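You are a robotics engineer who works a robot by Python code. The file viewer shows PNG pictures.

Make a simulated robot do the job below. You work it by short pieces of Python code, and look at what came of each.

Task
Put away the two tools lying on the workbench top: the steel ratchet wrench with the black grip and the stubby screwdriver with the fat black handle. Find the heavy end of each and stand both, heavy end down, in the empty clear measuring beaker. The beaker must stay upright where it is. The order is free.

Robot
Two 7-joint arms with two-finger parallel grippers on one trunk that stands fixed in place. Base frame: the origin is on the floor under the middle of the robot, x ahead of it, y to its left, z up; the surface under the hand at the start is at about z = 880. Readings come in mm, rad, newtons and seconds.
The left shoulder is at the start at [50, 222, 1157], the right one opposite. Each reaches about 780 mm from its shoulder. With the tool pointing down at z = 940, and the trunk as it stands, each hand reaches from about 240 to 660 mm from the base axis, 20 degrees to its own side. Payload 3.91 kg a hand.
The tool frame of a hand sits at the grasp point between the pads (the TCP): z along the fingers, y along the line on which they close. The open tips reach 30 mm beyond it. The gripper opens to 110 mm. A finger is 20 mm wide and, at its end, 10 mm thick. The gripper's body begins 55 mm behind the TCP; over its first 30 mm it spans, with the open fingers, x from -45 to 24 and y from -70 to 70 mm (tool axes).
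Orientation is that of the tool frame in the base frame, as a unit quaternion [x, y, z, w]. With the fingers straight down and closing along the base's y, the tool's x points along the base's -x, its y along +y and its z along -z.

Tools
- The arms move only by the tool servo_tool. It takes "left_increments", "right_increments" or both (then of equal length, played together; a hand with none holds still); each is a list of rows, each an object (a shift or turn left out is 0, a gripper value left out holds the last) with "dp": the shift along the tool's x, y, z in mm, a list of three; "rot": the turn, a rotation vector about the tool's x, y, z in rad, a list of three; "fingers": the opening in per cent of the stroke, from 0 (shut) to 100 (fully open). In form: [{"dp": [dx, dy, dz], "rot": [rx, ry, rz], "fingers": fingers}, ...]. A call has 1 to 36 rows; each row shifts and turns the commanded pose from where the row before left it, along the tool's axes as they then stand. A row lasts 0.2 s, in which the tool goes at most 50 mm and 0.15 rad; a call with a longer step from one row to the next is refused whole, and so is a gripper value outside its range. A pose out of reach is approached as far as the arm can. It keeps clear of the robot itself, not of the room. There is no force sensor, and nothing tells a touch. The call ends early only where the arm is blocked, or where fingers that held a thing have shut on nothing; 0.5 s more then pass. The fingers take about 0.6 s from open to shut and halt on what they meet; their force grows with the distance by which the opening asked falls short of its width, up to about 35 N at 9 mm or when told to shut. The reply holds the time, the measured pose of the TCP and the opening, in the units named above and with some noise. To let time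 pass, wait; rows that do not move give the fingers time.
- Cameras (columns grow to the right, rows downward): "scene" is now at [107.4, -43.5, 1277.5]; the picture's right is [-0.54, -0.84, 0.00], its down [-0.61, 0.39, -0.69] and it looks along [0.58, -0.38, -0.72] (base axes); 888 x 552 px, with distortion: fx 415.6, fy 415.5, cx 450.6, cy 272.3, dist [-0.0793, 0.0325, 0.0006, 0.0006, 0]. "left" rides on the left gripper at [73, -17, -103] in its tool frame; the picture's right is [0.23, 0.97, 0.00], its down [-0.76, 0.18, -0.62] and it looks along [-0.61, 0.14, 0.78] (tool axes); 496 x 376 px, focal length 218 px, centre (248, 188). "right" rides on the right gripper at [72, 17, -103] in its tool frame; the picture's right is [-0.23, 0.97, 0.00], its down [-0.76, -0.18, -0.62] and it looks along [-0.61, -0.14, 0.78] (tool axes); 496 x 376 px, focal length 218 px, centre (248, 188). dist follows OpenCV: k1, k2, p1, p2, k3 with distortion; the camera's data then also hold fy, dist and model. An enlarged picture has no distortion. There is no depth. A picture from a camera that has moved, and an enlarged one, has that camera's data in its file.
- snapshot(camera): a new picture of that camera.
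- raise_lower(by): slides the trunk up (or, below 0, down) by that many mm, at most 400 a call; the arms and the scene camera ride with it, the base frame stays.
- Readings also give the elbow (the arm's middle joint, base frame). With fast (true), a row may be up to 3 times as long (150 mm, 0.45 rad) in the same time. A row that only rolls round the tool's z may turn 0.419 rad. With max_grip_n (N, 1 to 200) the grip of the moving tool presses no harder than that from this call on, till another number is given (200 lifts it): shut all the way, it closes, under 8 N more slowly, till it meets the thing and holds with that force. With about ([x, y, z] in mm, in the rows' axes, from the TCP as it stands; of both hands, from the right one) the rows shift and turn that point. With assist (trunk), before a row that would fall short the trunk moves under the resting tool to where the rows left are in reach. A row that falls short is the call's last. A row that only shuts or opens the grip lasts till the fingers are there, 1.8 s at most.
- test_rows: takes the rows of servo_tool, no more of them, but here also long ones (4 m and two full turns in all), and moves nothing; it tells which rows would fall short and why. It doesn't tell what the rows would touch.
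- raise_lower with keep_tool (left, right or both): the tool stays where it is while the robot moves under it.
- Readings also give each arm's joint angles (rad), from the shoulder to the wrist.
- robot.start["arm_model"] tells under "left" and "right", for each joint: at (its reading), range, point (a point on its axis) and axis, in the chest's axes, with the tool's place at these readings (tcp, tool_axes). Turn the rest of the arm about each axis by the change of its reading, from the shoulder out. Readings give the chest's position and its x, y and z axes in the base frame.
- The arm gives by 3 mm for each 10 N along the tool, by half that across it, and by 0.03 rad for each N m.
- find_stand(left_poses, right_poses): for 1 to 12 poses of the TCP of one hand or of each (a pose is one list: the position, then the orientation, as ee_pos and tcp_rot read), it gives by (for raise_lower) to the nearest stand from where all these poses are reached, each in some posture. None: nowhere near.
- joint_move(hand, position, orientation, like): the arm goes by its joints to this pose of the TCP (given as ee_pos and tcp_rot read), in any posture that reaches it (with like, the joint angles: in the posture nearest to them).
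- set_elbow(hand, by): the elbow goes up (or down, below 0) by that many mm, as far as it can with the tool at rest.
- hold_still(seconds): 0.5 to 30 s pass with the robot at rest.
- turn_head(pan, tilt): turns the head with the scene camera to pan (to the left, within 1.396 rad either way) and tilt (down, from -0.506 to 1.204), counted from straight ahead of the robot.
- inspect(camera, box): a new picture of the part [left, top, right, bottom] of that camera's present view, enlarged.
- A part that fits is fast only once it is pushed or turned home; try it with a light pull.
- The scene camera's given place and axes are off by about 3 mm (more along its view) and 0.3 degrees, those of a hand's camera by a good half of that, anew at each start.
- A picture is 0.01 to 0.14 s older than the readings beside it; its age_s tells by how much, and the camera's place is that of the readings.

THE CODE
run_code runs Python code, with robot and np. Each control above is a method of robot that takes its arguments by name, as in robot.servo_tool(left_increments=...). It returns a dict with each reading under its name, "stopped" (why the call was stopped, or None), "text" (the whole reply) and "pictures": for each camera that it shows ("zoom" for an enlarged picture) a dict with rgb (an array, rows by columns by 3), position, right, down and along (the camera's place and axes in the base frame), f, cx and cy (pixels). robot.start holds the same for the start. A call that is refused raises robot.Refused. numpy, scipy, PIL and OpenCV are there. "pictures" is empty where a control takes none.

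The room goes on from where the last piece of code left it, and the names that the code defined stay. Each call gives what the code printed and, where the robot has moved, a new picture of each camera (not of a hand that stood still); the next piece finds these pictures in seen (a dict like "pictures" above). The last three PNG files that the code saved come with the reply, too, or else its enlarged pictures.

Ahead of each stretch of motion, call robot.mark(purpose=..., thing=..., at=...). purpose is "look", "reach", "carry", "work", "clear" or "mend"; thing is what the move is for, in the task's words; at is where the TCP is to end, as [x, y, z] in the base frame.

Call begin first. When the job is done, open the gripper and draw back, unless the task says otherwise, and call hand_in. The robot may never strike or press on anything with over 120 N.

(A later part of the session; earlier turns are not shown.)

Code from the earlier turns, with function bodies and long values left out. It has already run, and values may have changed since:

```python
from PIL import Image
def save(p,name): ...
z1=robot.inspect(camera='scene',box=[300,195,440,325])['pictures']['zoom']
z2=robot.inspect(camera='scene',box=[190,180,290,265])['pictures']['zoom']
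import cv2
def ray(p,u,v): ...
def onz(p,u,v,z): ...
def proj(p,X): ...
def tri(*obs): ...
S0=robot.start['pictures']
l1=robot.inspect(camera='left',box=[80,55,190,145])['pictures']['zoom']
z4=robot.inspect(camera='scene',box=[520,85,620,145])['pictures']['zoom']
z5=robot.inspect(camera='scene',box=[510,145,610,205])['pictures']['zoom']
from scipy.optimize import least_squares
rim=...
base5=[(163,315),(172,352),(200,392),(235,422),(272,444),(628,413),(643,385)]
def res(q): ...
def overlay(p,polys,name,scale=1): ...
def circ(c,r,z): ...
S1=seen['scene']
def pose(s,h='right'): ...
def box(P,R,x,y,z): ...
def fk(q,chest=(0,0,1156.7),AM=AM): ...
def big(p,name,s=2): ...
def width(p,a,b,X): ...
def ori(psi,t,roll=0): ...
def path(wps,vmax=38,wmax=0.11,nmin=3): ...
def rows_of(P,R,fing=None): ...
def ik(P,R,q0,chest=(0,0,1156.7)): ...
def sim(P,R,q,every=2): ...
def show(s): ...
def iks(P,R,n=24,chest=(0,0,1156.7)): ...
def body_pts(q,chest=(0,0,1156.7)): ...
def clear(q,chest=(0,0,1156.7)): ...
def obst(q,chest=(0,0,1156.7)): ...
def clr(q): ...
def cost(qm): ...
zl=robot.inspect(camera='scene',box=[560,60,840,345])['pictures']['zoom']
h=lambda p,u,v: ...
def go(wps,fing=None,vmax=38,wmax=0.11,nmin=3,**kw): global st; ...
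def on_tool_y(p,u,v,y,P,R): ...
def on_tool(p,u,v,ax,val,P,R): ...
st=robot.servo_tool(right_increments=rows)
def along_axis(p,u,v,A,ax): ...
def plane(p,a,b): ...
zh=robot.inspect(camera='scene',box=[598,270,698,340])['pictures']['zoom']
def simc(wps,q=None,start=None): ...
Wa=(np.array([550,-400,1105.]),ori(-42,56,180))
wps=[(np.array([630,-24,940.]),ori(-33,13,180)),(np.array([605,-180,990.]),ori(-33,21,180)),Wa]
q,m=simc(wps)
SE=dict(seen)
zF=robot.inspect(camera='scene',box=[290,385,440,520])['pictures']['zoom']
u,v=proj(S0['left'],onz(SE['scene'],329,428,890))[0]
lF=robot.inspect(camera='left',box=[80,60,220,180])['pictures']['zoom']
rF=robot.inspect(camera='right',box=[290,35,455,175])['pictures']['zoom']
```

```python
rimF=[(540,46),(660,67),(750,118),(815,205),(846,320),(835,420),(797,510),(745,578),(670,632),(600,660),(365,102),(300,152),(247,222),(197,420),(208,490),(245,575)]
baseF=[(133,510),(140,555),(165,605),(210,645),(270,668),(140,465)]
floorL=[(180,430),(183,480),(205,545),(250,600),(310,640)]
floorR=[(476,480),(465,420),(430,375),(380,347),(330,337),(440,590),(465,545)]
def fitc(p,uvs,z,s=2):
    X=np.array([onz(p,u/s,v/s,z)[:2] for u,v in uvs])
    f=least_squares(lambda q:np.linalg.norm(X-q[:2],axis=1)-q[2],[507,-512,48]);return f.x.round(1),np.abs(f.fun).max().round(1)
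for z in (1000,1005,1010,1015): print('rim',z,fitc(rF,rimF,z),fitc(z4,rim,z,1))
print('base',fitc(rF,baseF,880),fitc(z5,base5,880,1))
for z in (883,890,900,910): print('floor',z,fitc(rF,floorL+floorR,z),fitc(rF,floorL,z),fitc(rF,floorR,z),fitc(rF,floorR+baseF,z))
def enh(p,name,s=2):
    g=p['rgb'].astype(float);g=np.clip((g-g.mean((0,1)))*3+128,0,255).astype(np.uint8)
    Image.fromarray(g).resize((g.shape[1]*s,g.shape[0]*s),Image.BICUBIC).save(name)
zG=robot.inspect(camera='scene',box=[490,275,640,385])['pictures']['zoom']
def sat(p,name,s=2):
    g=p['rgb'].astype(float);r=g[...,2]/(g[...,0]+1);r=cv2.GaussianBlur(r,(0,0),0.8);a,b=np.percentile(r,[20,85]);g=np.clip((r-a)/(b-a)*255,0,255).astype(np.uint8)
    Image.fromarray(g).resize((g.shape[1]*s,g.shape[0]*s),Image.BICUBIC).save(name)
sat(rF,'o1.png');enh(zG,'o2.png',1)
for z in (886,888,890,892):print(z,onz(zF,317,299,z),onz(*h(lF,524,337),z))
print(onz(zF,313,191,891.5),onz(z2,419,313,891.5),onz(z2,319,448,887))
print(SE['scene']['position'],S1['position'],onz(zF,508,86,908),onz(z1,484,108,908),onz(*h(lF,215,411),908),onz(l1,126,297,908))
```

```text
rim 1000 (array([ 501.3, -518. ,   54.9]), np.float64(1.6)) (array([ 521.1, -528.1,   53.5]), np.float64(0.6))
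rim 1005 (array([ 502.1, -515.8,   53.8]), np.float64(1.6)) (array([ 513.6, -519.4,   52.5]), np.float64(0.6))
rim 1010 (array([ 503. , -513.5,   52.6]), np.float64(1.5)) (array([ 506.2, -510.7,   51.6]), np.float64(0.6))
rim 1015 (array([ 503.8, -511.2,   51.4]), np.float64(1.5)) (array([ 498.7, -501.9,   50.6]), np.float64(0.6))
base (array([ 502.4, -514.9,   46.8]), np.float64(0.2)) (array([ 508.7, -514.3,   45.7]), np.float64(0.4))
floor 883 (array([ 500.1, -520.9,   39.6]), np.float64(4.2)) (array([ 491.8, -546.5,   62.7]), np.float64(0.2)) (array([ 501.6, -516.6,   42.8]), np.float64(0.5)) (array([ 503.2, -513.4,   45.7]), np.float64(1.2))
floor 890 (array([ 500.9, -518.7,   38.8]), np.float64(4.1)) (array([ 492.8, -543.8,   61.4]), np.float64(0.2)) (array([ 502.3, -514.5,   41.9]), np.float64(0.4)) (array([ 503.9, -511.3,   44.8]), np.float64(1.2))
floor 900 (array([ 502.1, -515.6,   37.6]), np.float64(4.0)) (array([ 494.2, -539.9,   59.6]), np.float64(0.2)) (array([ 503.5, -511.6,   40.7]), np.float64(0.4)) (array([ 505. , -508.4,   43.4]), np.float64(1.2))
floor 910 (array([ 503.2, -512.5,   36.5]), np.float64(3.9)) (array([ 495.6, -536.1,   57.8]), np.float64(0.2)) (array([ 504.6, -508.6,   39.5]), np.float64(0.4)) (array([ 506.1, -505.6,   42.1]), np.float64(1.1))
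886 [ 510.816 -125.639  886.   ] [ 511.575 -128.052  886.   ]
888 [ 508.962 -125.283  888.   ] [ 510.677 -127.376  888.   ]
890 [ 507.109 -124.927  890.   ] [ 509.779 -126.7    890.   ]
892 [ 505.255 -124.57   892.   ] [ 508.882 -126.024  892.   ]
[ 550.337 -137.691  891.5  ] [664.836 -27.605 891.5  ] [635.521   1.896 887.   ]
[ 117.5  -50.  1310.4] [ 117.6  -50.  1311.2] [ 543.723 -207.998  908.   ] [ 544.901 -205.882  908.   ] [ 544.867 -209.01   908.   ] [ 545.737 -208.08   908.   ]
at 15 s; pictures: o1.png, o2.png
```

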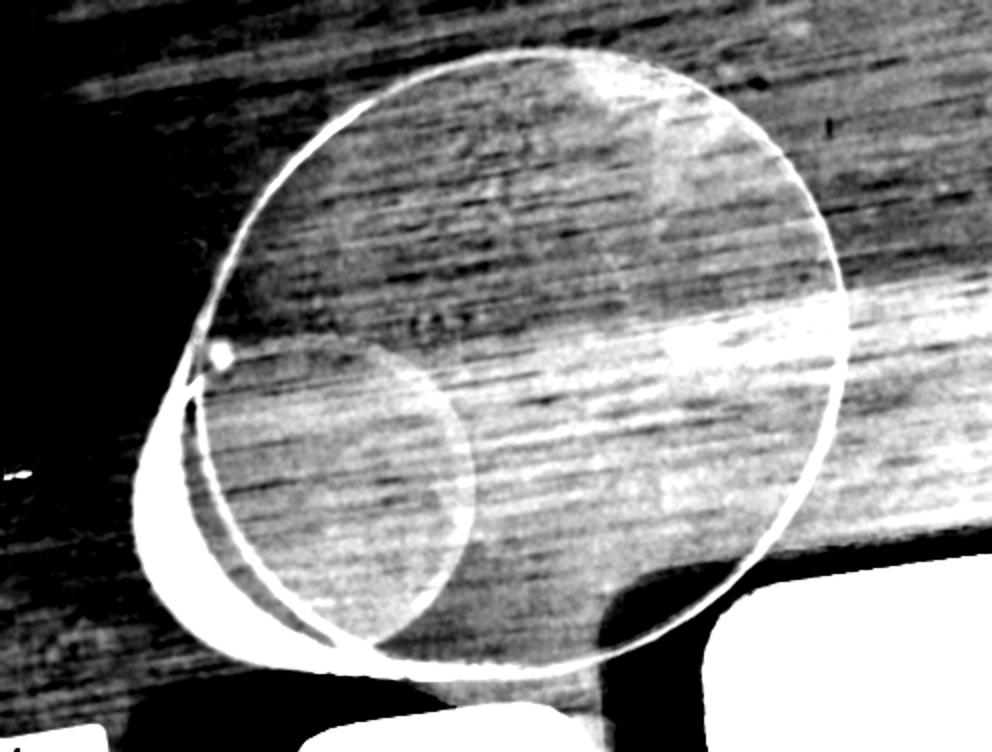

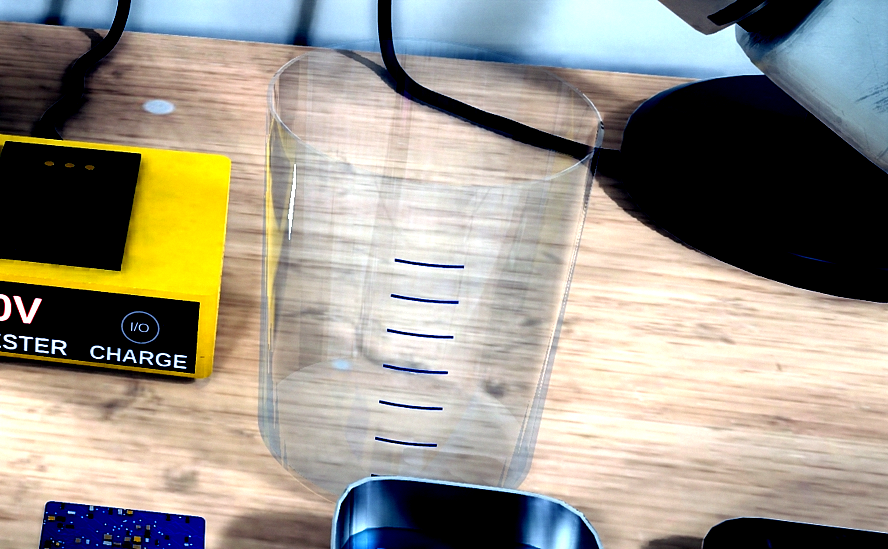

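```python
C=np.array([505.8,-511.3])
Rg=ori(-29,26,180); tips=np.array([577.0,-148.2,893.5]); Pg=tips-29*Rg[:,2]
Wp=(Pg+[-14,6,36],Rg)
wps=[(np.array([562,-260,1005.]),ori(-33,35,180)),Wp]
q,m=simc(wps+[(Pg,Rg)]);print(m)
if m[0]>45:
    robot.mark(purpose='mend',thing='the stubby screwdriver that slipped, to grip it by its handle',at=[float(a) for a in Pg.round()])
    go(wps,fing=(10,50));stG=st
    rG=robot.inspect(camera='right',box=[170,75,400,250])['pictures']['zoom']; big(rG,'rG.png')
    rG2=robot.inspect(camera='right',box=[190,95,340,230])['pictures']['zoom']; big(rG2,'rG2.png')
```

```text
0 [ 550. -400. 1104.] [ 1.29  0.86 -0.78  1.54  0.75 -1.88 -2.13] 0.0 [234. 128.  68. 182.]
1 [ 552. -390. 1096.] [ 1.26  0.86 -0.79  1.58  0.73 -1.86 -2.1 ] 0.0 [223. 131.  65. 176.]
2 [ 556. -369. 1079.] [ 1.21  0.85 -0.82  1.65  0.67 -1.82 -2.04] 0.0 [200. 139.  66. 165.]
3 [ 559. -341. 1058.] [ 1.16  0.82 -0.87  1.73  0.58 -1.77 -1.96] 0.0 [175. 150.  71. 148.]
4 [ 561. -313. 1038.] [ 1.11  0.79 -0.93  1.79  0.47 -1.74 -1.89] 0.0 [146. 162.  71. 129.]
5 [ 562. -284. 1019.] [ 1.08  0.74 -0.99  1.83  0.35 -1.72 -1.83] 0.0 [116. 176.  83. 112.]
6 [ 562. -254. 1002.] [ 1.05  0.68 -1.06  1.84  0.23 -1.72 -1.77] 0.0 [ 94. 191. 102.  95.]
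7 [ 558. -216.  988.] [ 1.03  0.6  -1.13  1.84  0.12 -1.74 -1.72] 0.0 [ 72. 211. 121.  82.]
8 [ 550. -176.  975.] [ 1.02  0.5  -1.2   1.82  0.03 -1.79 -1.67] 0.0 [ 60. 236. 149.  71.]
9 [ 543. -143.  961.] [ 1.01  0.42 -1.26  1.79 -0.05 -1.81 -1.62] 0.0 [ 66. 258. 175.  57.]
10 [ 540. -130.  943.] [ 0.98  0.38 -1.3   1.76 -0.09 -1.8  -1.59] 0.0 [ 85. 272. 187.  39.]
11 [ 548. -132.  920.] [ 0.95  0.38 -1.32  1.69 -0.11 -1.74 -1.56] 0.0 [108. 278. 180.  16.]
12 [ 554. -136.  906.] [ 0.94  0.38 -1.33  1.65 -0.12 -1.69 -1.54] 0.0 [122. 280. 172.   3.]
[ 59.921 127.572  64.737   2.57 ]
None 17.8 [542.6, -129.7, 941.6] 55.0 q [0.979, 0.379, -1.297, 1.745, -0.094, -1.799, -1.585] elbow [290.1, -315.3, 1002.0] chest [0.7, -0.1, 1155.9] left [403.3, 25.8, 1187.2]
11 rows; err [ 2.397 -0.137 -0.613] [-0.262  0.009  0.351]
at 18 s; pictures: scene, right, rG.png, rG2.png
```

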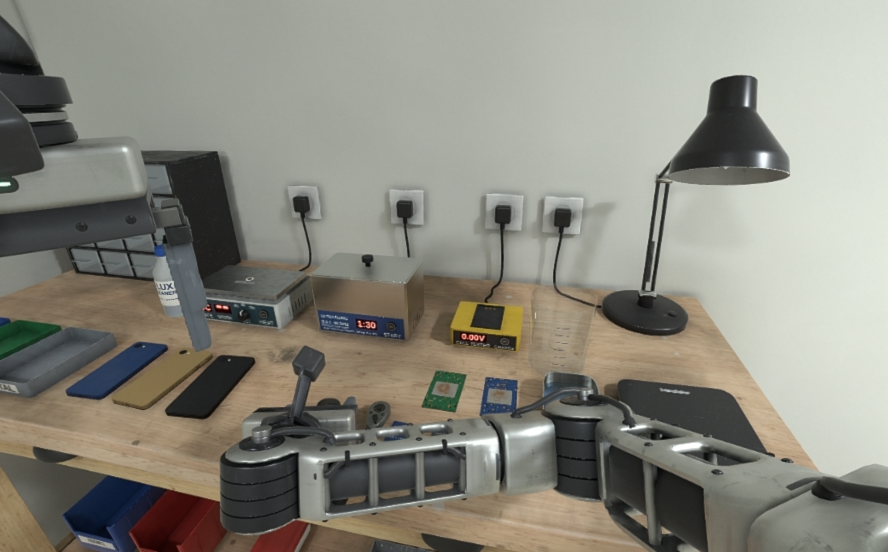

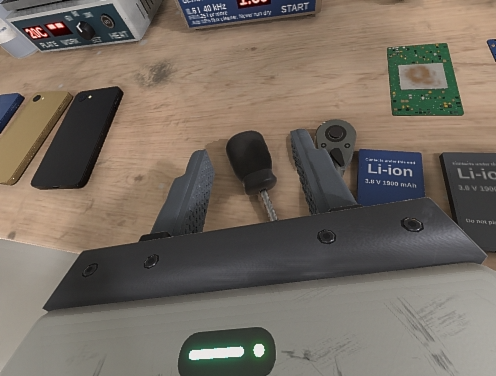

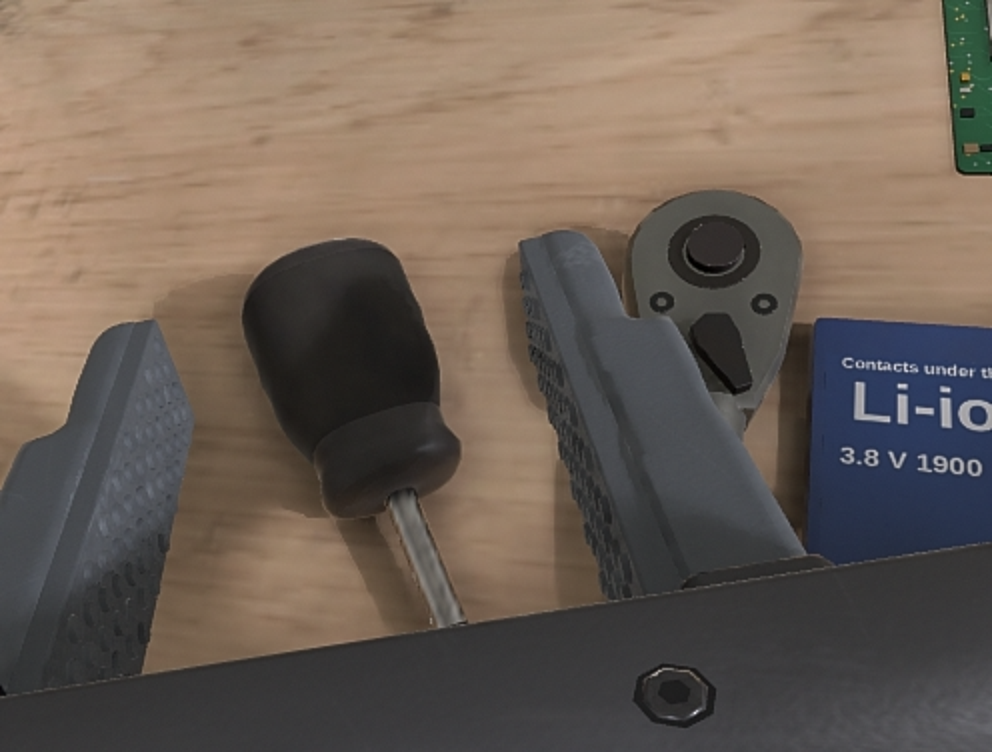

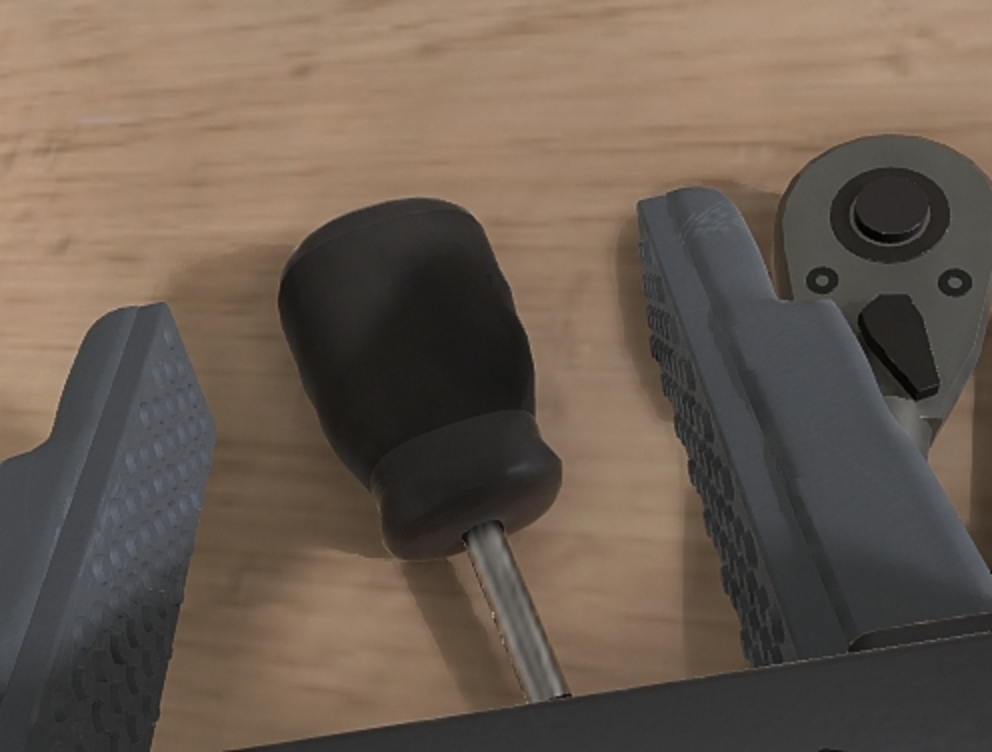

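```python
P,R=pose(st);print(R.T@(rG2['position']-P))
a=on_tool(*h(rG2,165,303),0,10,P,R);b=on_tool(*h(rG2,638,202),0,10,P,R);print('finger corners',a,b,on_tool(*h(rG2,217,430),0,-10,P,R))
base=onz(*h(rG2,484,535),891.5);blk=onz(*h(rG2,549,700),889);print(base,blk,np.degrees(np.arctan2(*(base-blk)[[1,0]])))
butt=onz(*h(rG2,365,208),898);print('butt',butt,np.degrees(np.arctan2(*(butt-base)[[1,0]])))
axs=(butt-base);axs[2]=0;axs/=np.linalg.norm(axs);nn=np.array([-axs[1],axs[0],0])
for uv,z in [((279,295),897),((295,365),896),((330,445),894),((368,488),893),((382,535),892),((475,213),897),((500,265),896),((530,340),894),((535,415),893),((562,460),892)]:
    X=onz(*h(rG2,*uv),z)-base;print(round(X@axs+44,1),round(X@nn,1))
print('button',tri(h(rG2,891,204),(zF,508,86)),tri(h(rG2,891,204),h(lF,215,411)))
print('screws',tri(h(rG2,822,280),h(lF,270,415)),tri(h(rG2,955,282),h(lF,220,368)))
```

```text
[  74.196   17.755 -103.075]
finger corners [ 10.    -26.92   30.384] [10.    31.155 30.557] [-10.    -26.983  31.295]
[ 553.167 -140.111  891.5  ] [ 528.378 -132.443  889.   ] -17.187104591073616
butt [ 610.055 -159.267  898.   ] -18.609839285688803
94.3 17.9
81.0 18.8
66.1 17.5
57.2 14.0
49.5 14.2
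95.8 -16.3
85.2 -16.9
71.4 -16.9
59.2 -13.4
51.0 -14.6
button (array([ 549.73 , -211.342,  904.021]), [1.8493143480264103, 1.849314348026471]) (array([ 554.835, -219.216,  892.698]), [1.5933771016226774, 1.5933771016226808])
screws (array([ 556.255, -207.483,  884.094]), [1.155420540888686, 1.1554205408886664]) (array([ 537.728, -213.294,  896.567]), [1.326677895849698, 1.3266778958497423])
at 18 s; pictures: none, as the robot has not moved
```

```python
tips=np.array([580.0,-147.6,893.8]); Pg=tips-30*Rg[:,2]
go([(Pg,Rg)],vmax=15)
P,R=pose(st);print('tips',P+30*R[:,2])
rH=robot.inspect(camera='right',box=[170,75,400,250])['pictures']['zoom']; big(rH,'rH.png')
lH=robot.inspect(camera='left',box=[60,50,240,190])['pictures']['zoom']; big(lH,'lH.png')
```

```text
None 19.2 [556.2, -133.6, 907.4] 55.0 q [0.944, 0.375, -1.321, 1.648, -0.122, -1.691, -1.545] elbow [282.4, -313.6, 991.5] chest [0.7, 0.0, 1155.9] left [403.4, 25.9, 1187.2]
5 rows; err [-0.217  0.928  0.449] [ 0.118 -0.053  0.162]
tips [ 579.802 -146.613  894.224]
at 19 s; pictures: scene, right, rH.png, lH.png
```

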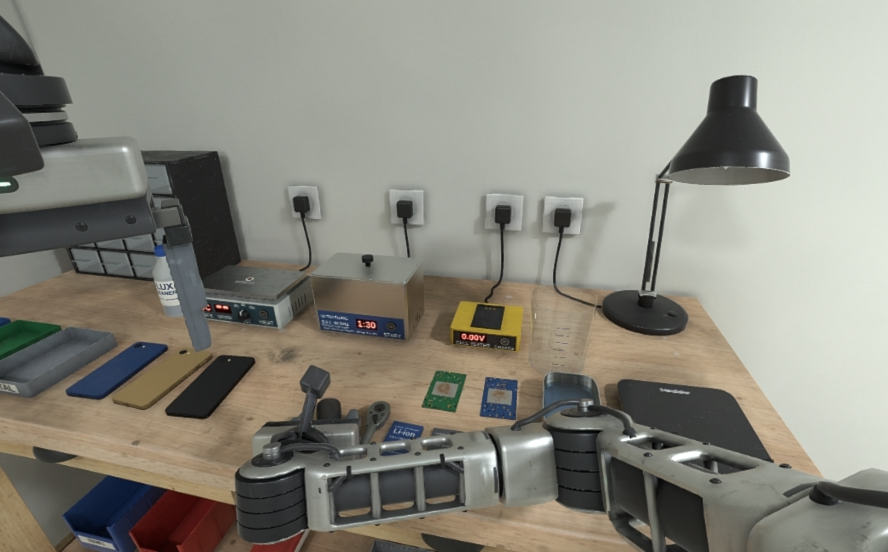

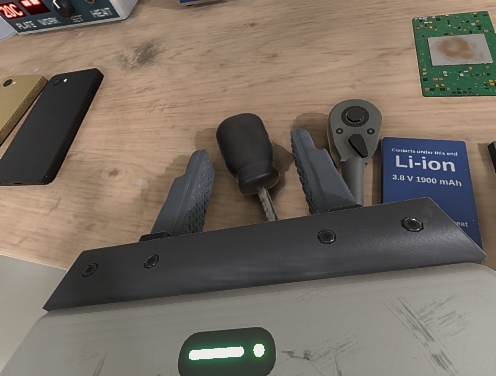

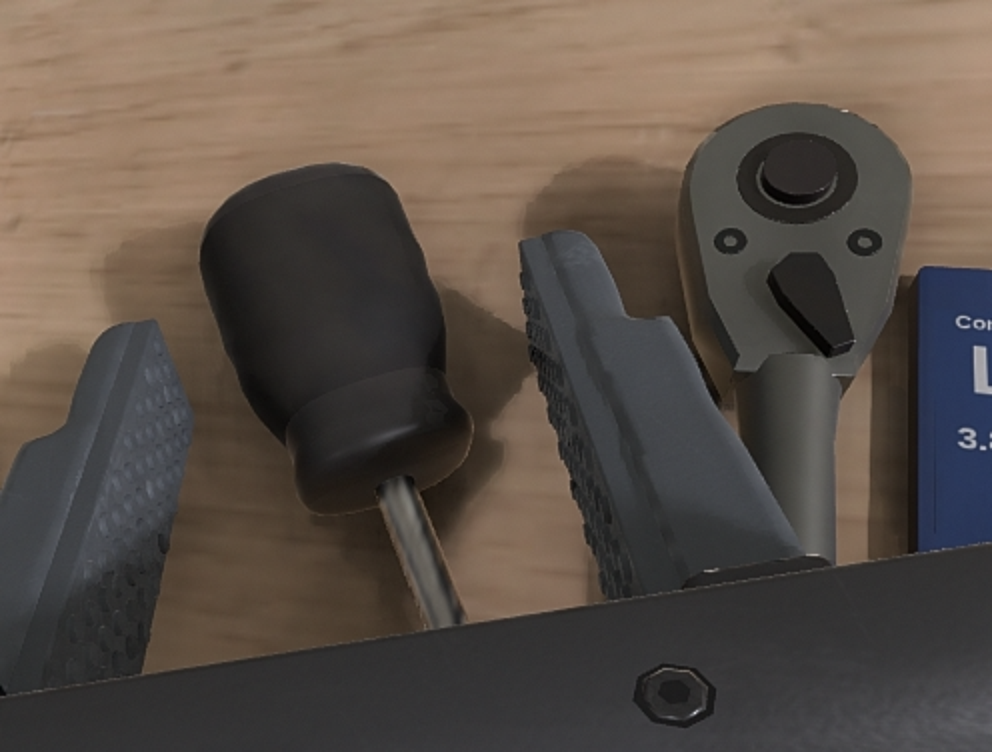

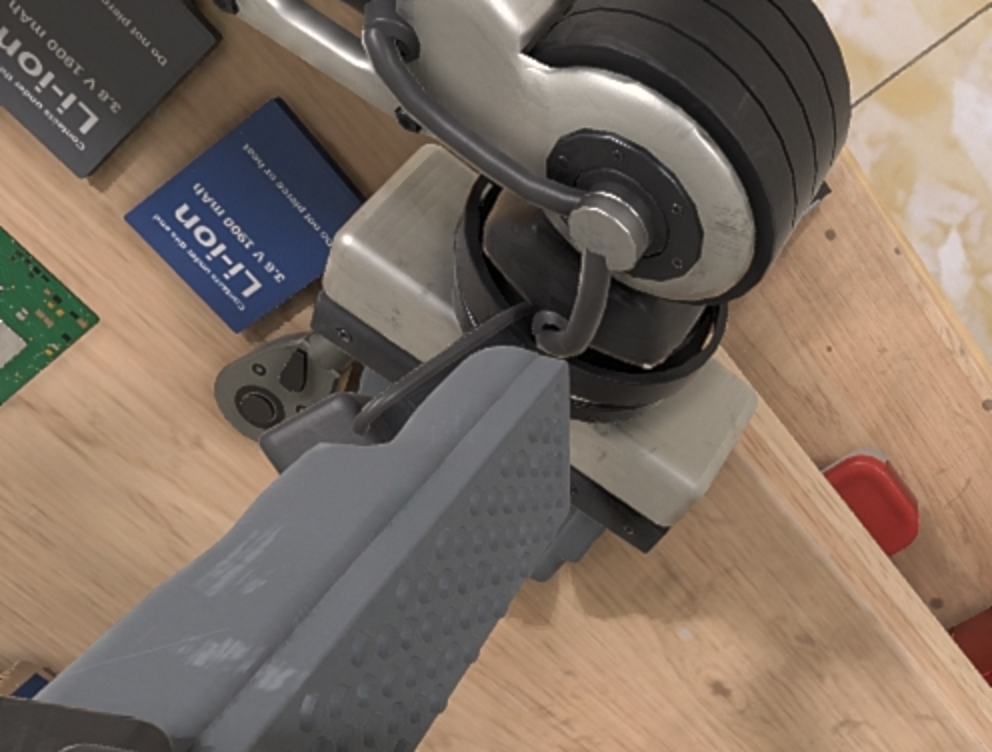

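```python
stH=st
P,R=pose(st)
print('base in tool before',R.T@(onz(*h(rH,396,489),891.5)-P),tri(h(rH,396,489),h(rG2,484,535)))
st=robot.servo_tool(right_increments=[{'fingers':42},{'fingers':34},{'fingers':26},{'fingers':0}]);show(st);stI=st
rI=robot.inspect(camera='right',box=[170,75,400,250])['pictures']['zoom']; big(rI,'rI.png')
```

```text
base in tool before [-14.559   5.555   6.378] (array([ 535.514, -133.374,  930.448]), [0.967501546016894, 0.9675015460170386])
None 20.6 [556.2, -133.5, 907.7] 33.7 q [0.944, 0.377, -1.323, 1.648, -0.124, -1.691, -1.543] elbow [282.4, -313.6, 991.5] chest [0.7, 0.0, 1155.8] left [403.4, 25.9, 1187.2]
at 21 s; pictures: scene, right, rI.png
```

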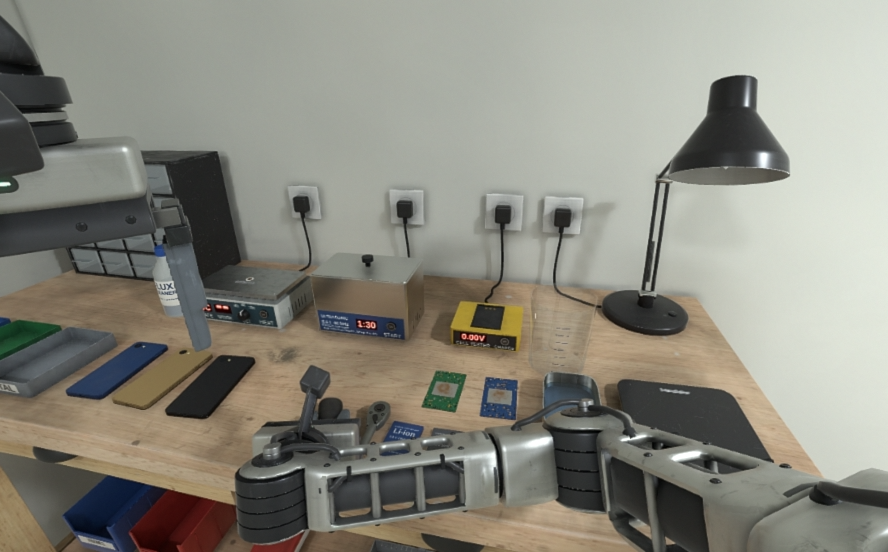

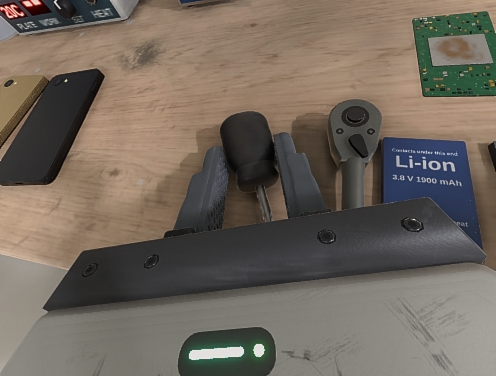

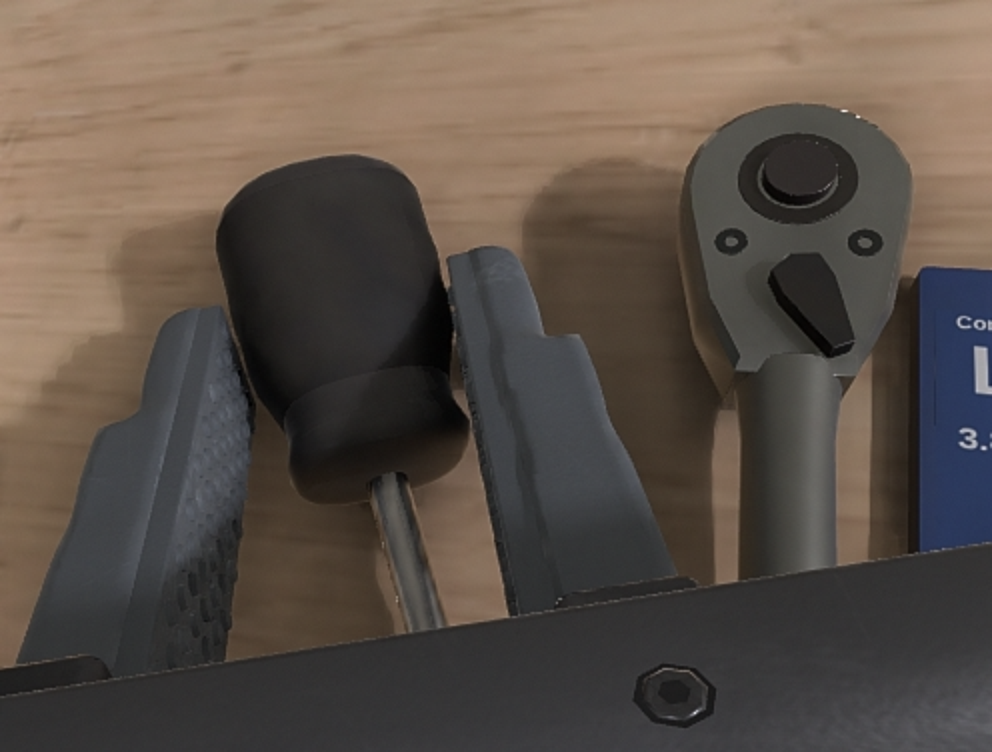

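```python
robot.mark(purpose='carry',thing='the stubby screwdriver, handle down into the measuring beaker',at=[495,-498,960])
go([(np.array([557,-137,940.]),ori(-29,27,180)),(np.array([561,-175,975.]),ori(-31,32,180))],vmax=25);stJ=st
rJ=robot.inspect(camera='right',box=[170,75,400,250])['pictures']['zoom']; big(rJ,'rJ.png')
```

```text
None 22.3 [559.7, -175.0, 974.2] 33.7 q [1.033, 0.473, -1.169, 1.765, 0.082, -1.784, -1.691] elbow [290.5, -343.9, 1023.1] chest [0.8, 0.0, 1155.9] left [403.5, 25.9, 1187.2]
6 rows; err [-1.3  0.  -0.8] [-0.502  0.277 -0.055]
at 22 s; pictures: scene, right, rJ.png
```

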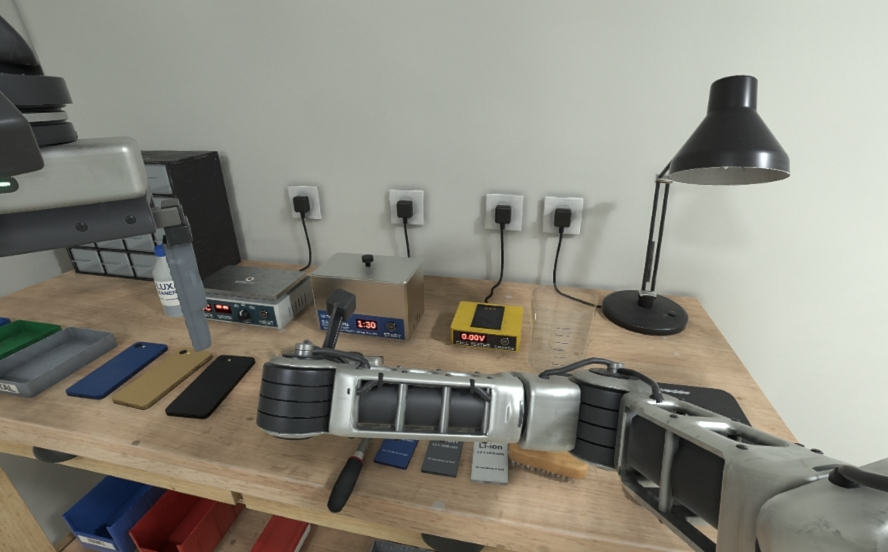

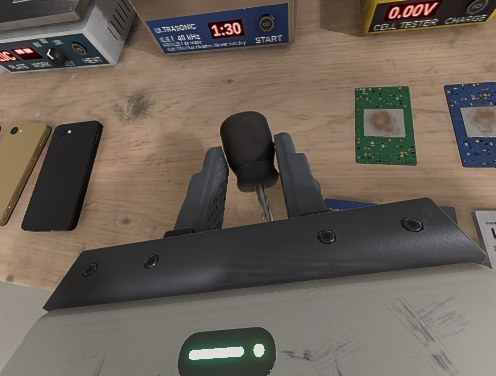

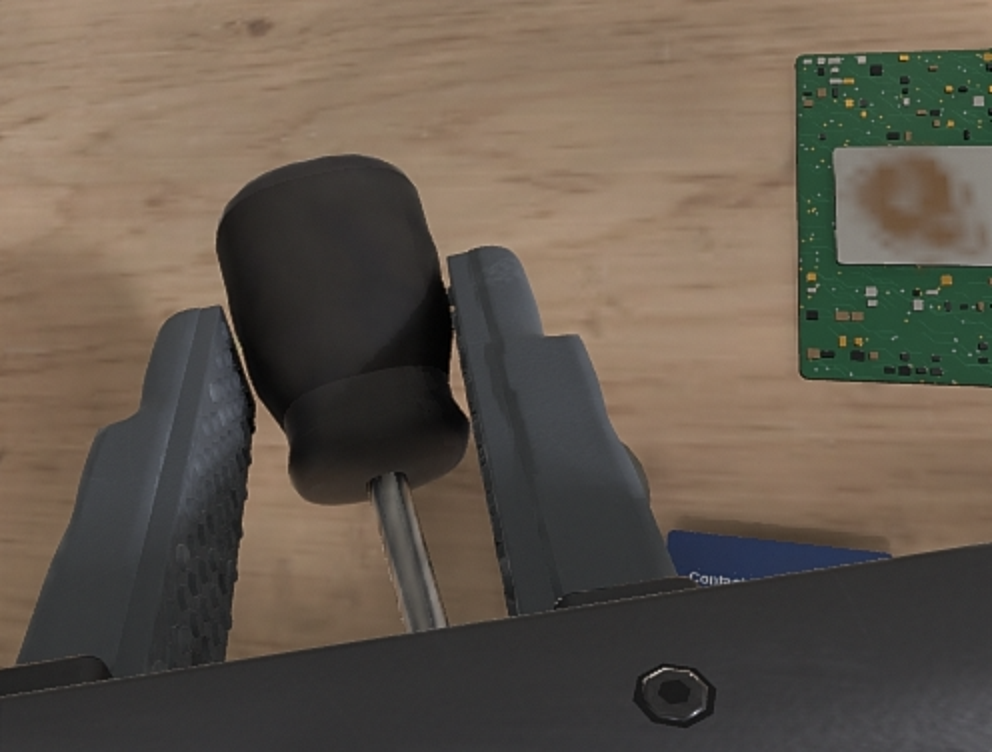

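```python
A=np.array([np.cos(np.radians(130)),np.sin(np.radians(130)),0]);C3=np.r_[C,0]
Wh=(C3+9*A+[0,0,1080],ori(-50,85,180))
wps=[(np.array([556,-290,1030.]),ori(-37,46,180)),(np.array([530,-420,1092.]),ori(-45,67,180)),Wh]
q,m=simc(wps+[(C3+14*A+[0,0,962],ori(-50,97,180))]);print(m)
if m[0]>45:
    go(wps);stK=st
    rK=robot.inspect(camera='right',box=[100,60,400,290])['pictures']['zoom']; big(rK,'rK.png')
    zK=robot.inspect(camera='scene',box=[490,200,660,380])['pictures']['zoom']; save(zK,'zK.png')
```

```text
0 [ 560. -175.  974.] [ 1.03  0.47 -1.17  1.76  0.08 -1.79 -1.69] 0.0 [ 54. 240. 144.  68.]
1 [ 560. -187.  980.] [ 1.04  0.5  -1.14  1.78  0.12 -1.79 -1.71] 0.0 [ 53. 232. 137.  74.]
2 [ 559. -212.  992.] [ 1.05  0.56 -1.08  1.8   0.2  -1.8  -1.75] 0.0 [ 60. 217. 124.  85.]
3 [ 558. -244. 1008.] [ 1.07  0.63 -1.    1.8   0.31 -1.8  -1.8 ] 0.0 [ 81. 198. 112.  99.]
4 [ 557. -275. 1023.] [ 1.09  0.69 -0.93  1.79  0.42 -1.82 -1.86] 0.0 [111. 182.  92. 114.]
5 [ 555. -307. 1039.] [ 1.11  0.74 -0.86  1.75  0.53 -1.84 -1.92] 0.0 [147. 168.  80. 128.]
6 [ 550. -339. 1058.] [ 1.15  0.78 -0.79  1.7   0.63 -1.87 -1.99] 0.0 [177. 155.  79. 147.]
7 [ 543. -371. 1077.] [ 1.2   0.82 -0.74  1.62  0.72 -1.92 -2.06] 0.0 [210. 143.  60. 161.]
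8 [ 535. -402. 1089.] [ 1.24  0.85 -0.7   1.52  0.8  -1.96 -2.13] 0.0 [249. 128.  51. 172.]
9 [ 527. -432. 1092.] [ 1.27  0.88 -0.67  1.41  0.86 -1.99 -2.19] 0.0 [289. 109.  47. 177.]
10 [ 515. -467. 1089.] [ 1.29  0.91 -0.65  1.28  0.91 -2.01 -2.27] 0.0 [315.  82.  44. 174.]
11 [ 504. -495. 1085.] [ 1.35  0.94 -0.7   1.14  0.98 -2.01 -2.34] 0.0 [316.  53.  39. 169.]
12 [ 500. -504. 1078.] [ 1.41  0.95 -0.79  1.03  1.05 -2.01 -2.37] 0.0 [315.  45.  32. 162.]
13 [ 498. -504. 1056.] [ 1.38  0.94 -0.78  0.97  1.08 -2.   -2.39] 0.0 [315.  44.  10. 140.]
14 [ 497. -503. 1018.] [ 1.3   0.93 -0.78  0.94  1.12 -1.96 -2.4 ] 0.0 [316.  42. -14. 102.]
15 [ 497. -502.  982.] [ 1.23  0.92 -0.78  0.9   1.14 -1.9  -2.42] 0.0 [317.  51. -14.  66.]
16 [ 497. -501.  962.] [ 1.2   0.91 -0.78  0.86  1.15 -1.88 -2.44] 0.0 [318.  60. -14.  46.]
[ 53.237  42.095 -14.     46.165]
None 25.3 [502.3, -504.3, 1079.1] 33.7 q [1.447, 0.969, -0.871, 1.033, 1.101, -1.972, -2.365] elbow [233.7, -457.2, 1147.7] chest [-1.0, 0.1, 1158.2] left [403.5, 25.9, 1187.1]
13 rows; err [ 2.285  0.106 -0.9  ] [ 0.09   0.029 -0.51 ]
at 25 s; pictures: scene, right, rK.png, zK.png
```

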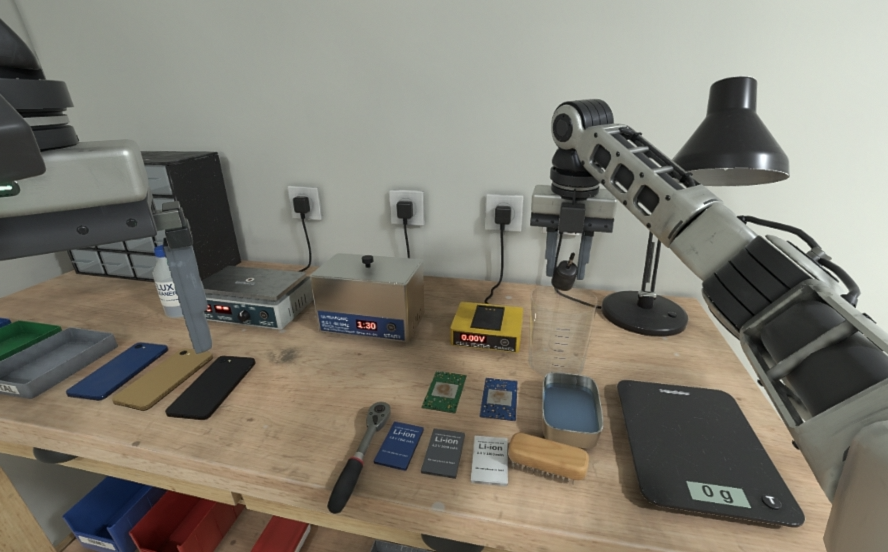

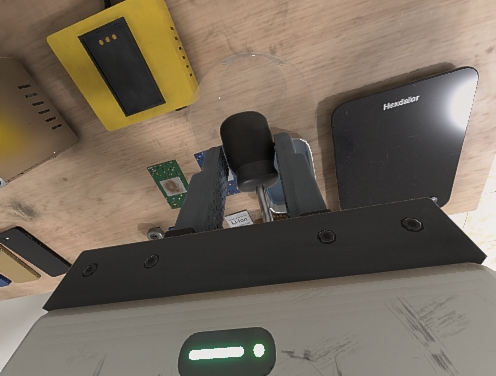

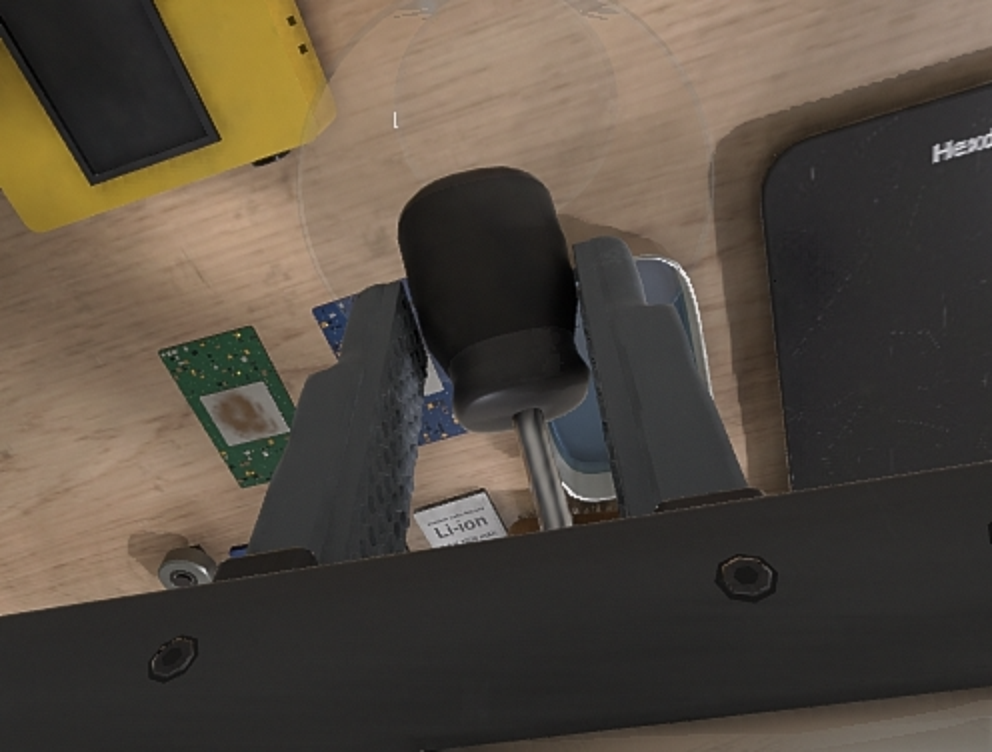

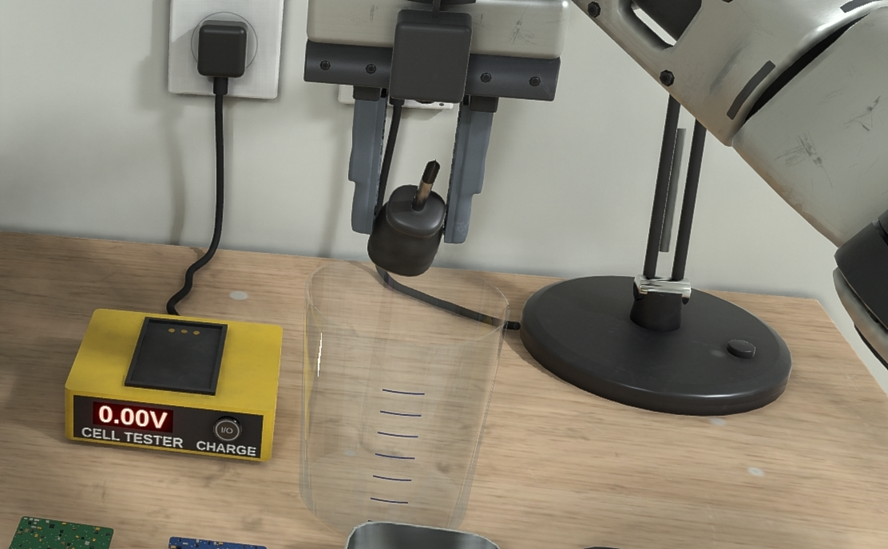

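```python
P,R=pose(st)
rK2=robot.inspect(camera='right',box=[150,45,340,189])['pictures']['zoom']; 
zK2=robot.inspect(camera='scene',box=[515,215,625,325])['pictures']['zoom']
X,e=tri((zK,421,204),h(rK,528,419));print('base',R.T@(X-P),e)
def fingers(P,R,w): return box(P,R,(-10,10),(w/2,w/2+10),(30,-55))+box(P,R,(-10,10),(-w/2,-w/2-10),(30,-55))+box(P,R,(-24,24),(-58,58),(-55,-70))
sdT=np.array([[-36.7,6.9,-29.7],[-13.8,2.5,7.7],[14.3,-2.9,53.6]])
overlay(zK2,fingers(P,R,33.7)+[circ(C,52,1010),sdT@R.T+P],'o1.png')
overlay(rK2,fingers(P,R,33.7)[:8]+[circ(C,52,1010),circ(C,42.5,885)],'o2.png',2)
sat(rK2,'o3.png')
print(R.T@(rK2['position']-P))
```

```text
base [-14.749   4.262   5.337] [0.11193669632057233, 0.11193669632058006]
[  72.472   16.392 -104.863]
at 25 s; pictures: o1.png, o2.png, o3.png
```

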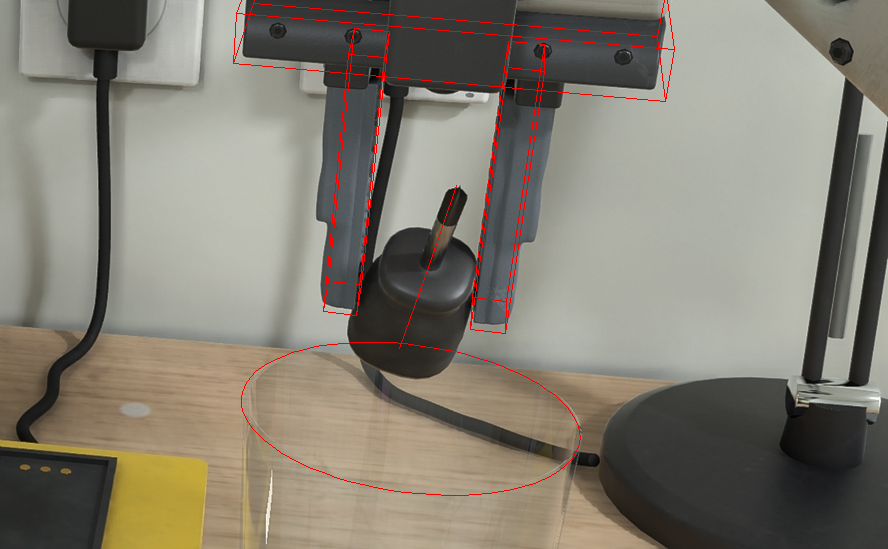

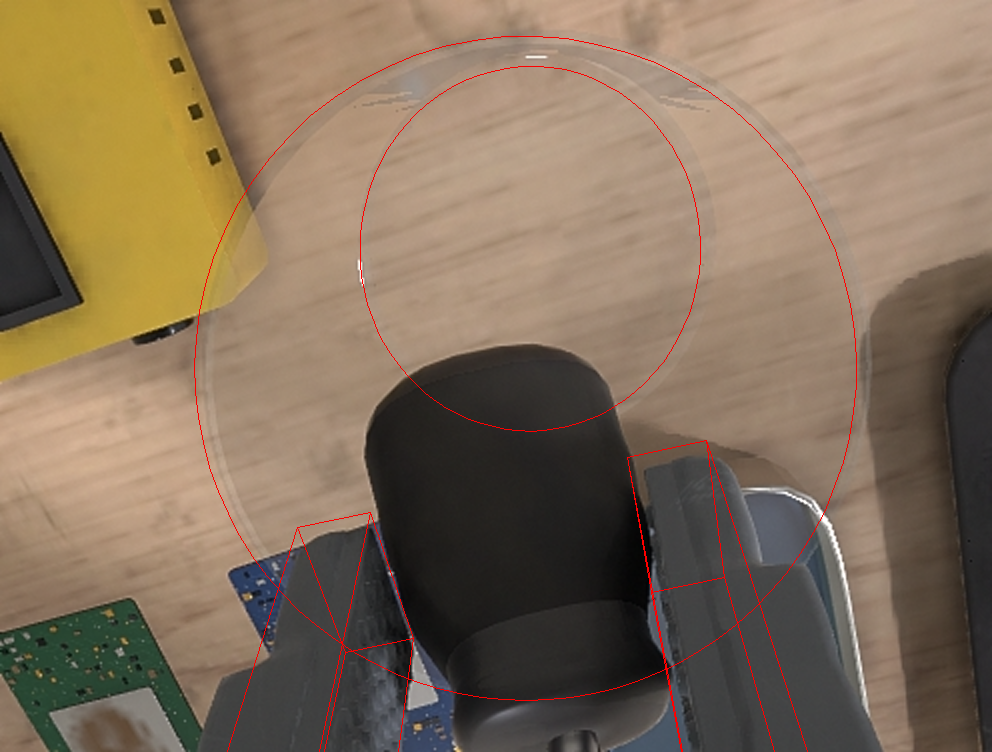

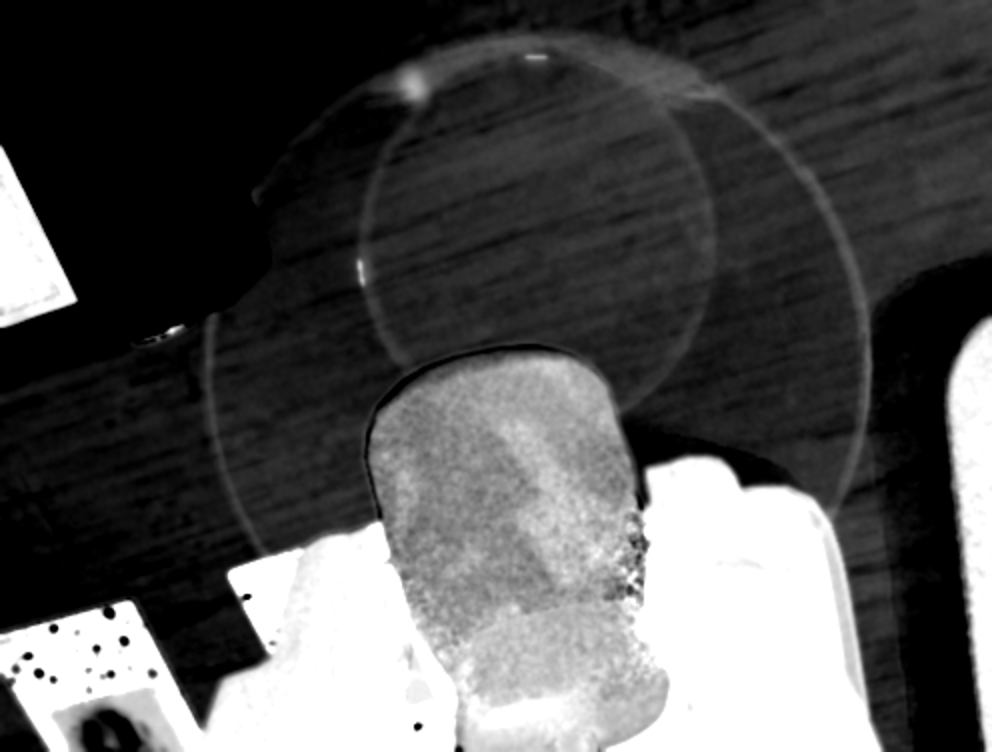

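```python
go([(C3+11.5*A+[0.5,0,1010],ori(-50,94.5,180)),(C3+13*A+[0.5,0,962],ori(-50,97,180))],vmax=22,wmax=0.06);stL=st
P,R=pose(st)
rL=robot.inspect(camera='right',box=[120,70,390,275])['pictures']['zoom']; big(rL,'rL.png')
zL=robot.inspect(camera='scene',box=[510,270,620,380])['pictures']['zoom']; save(zL,'zL.png')
overlay(zL,fingers(P,R,33.7)+[circ(C,52,1010),sdT@R.T+P],'o1.png')
W=sdT@R.T+P;print(W,np.linalg.norm(W[:,:2]-C,axis=1))
```

```text
None 27.3 [499.1, -501.4, 962.1] 33.7 q [1.232, 0.915, -0.846, 0.848, 1.194, -1.852, -2.433] elbow [235.6, -450.1, 1106.3] chest [-1.0, 0.1, 1158.2] left [403.5, 25.8, 1187.2]
8 rows; err [ 1.156 -0.059  0.1  ] [ 0.156 -0.021  0.246]
[[ 472.773 -480.64   996.049]
 [ 487.83  -491.734  956.139]
 [ 506.306 -505.345  907.16 ]] [45.065 26.566  5.976]
at 27 s; pictures: scene, right, rL.png, zL.png, o1.png
```

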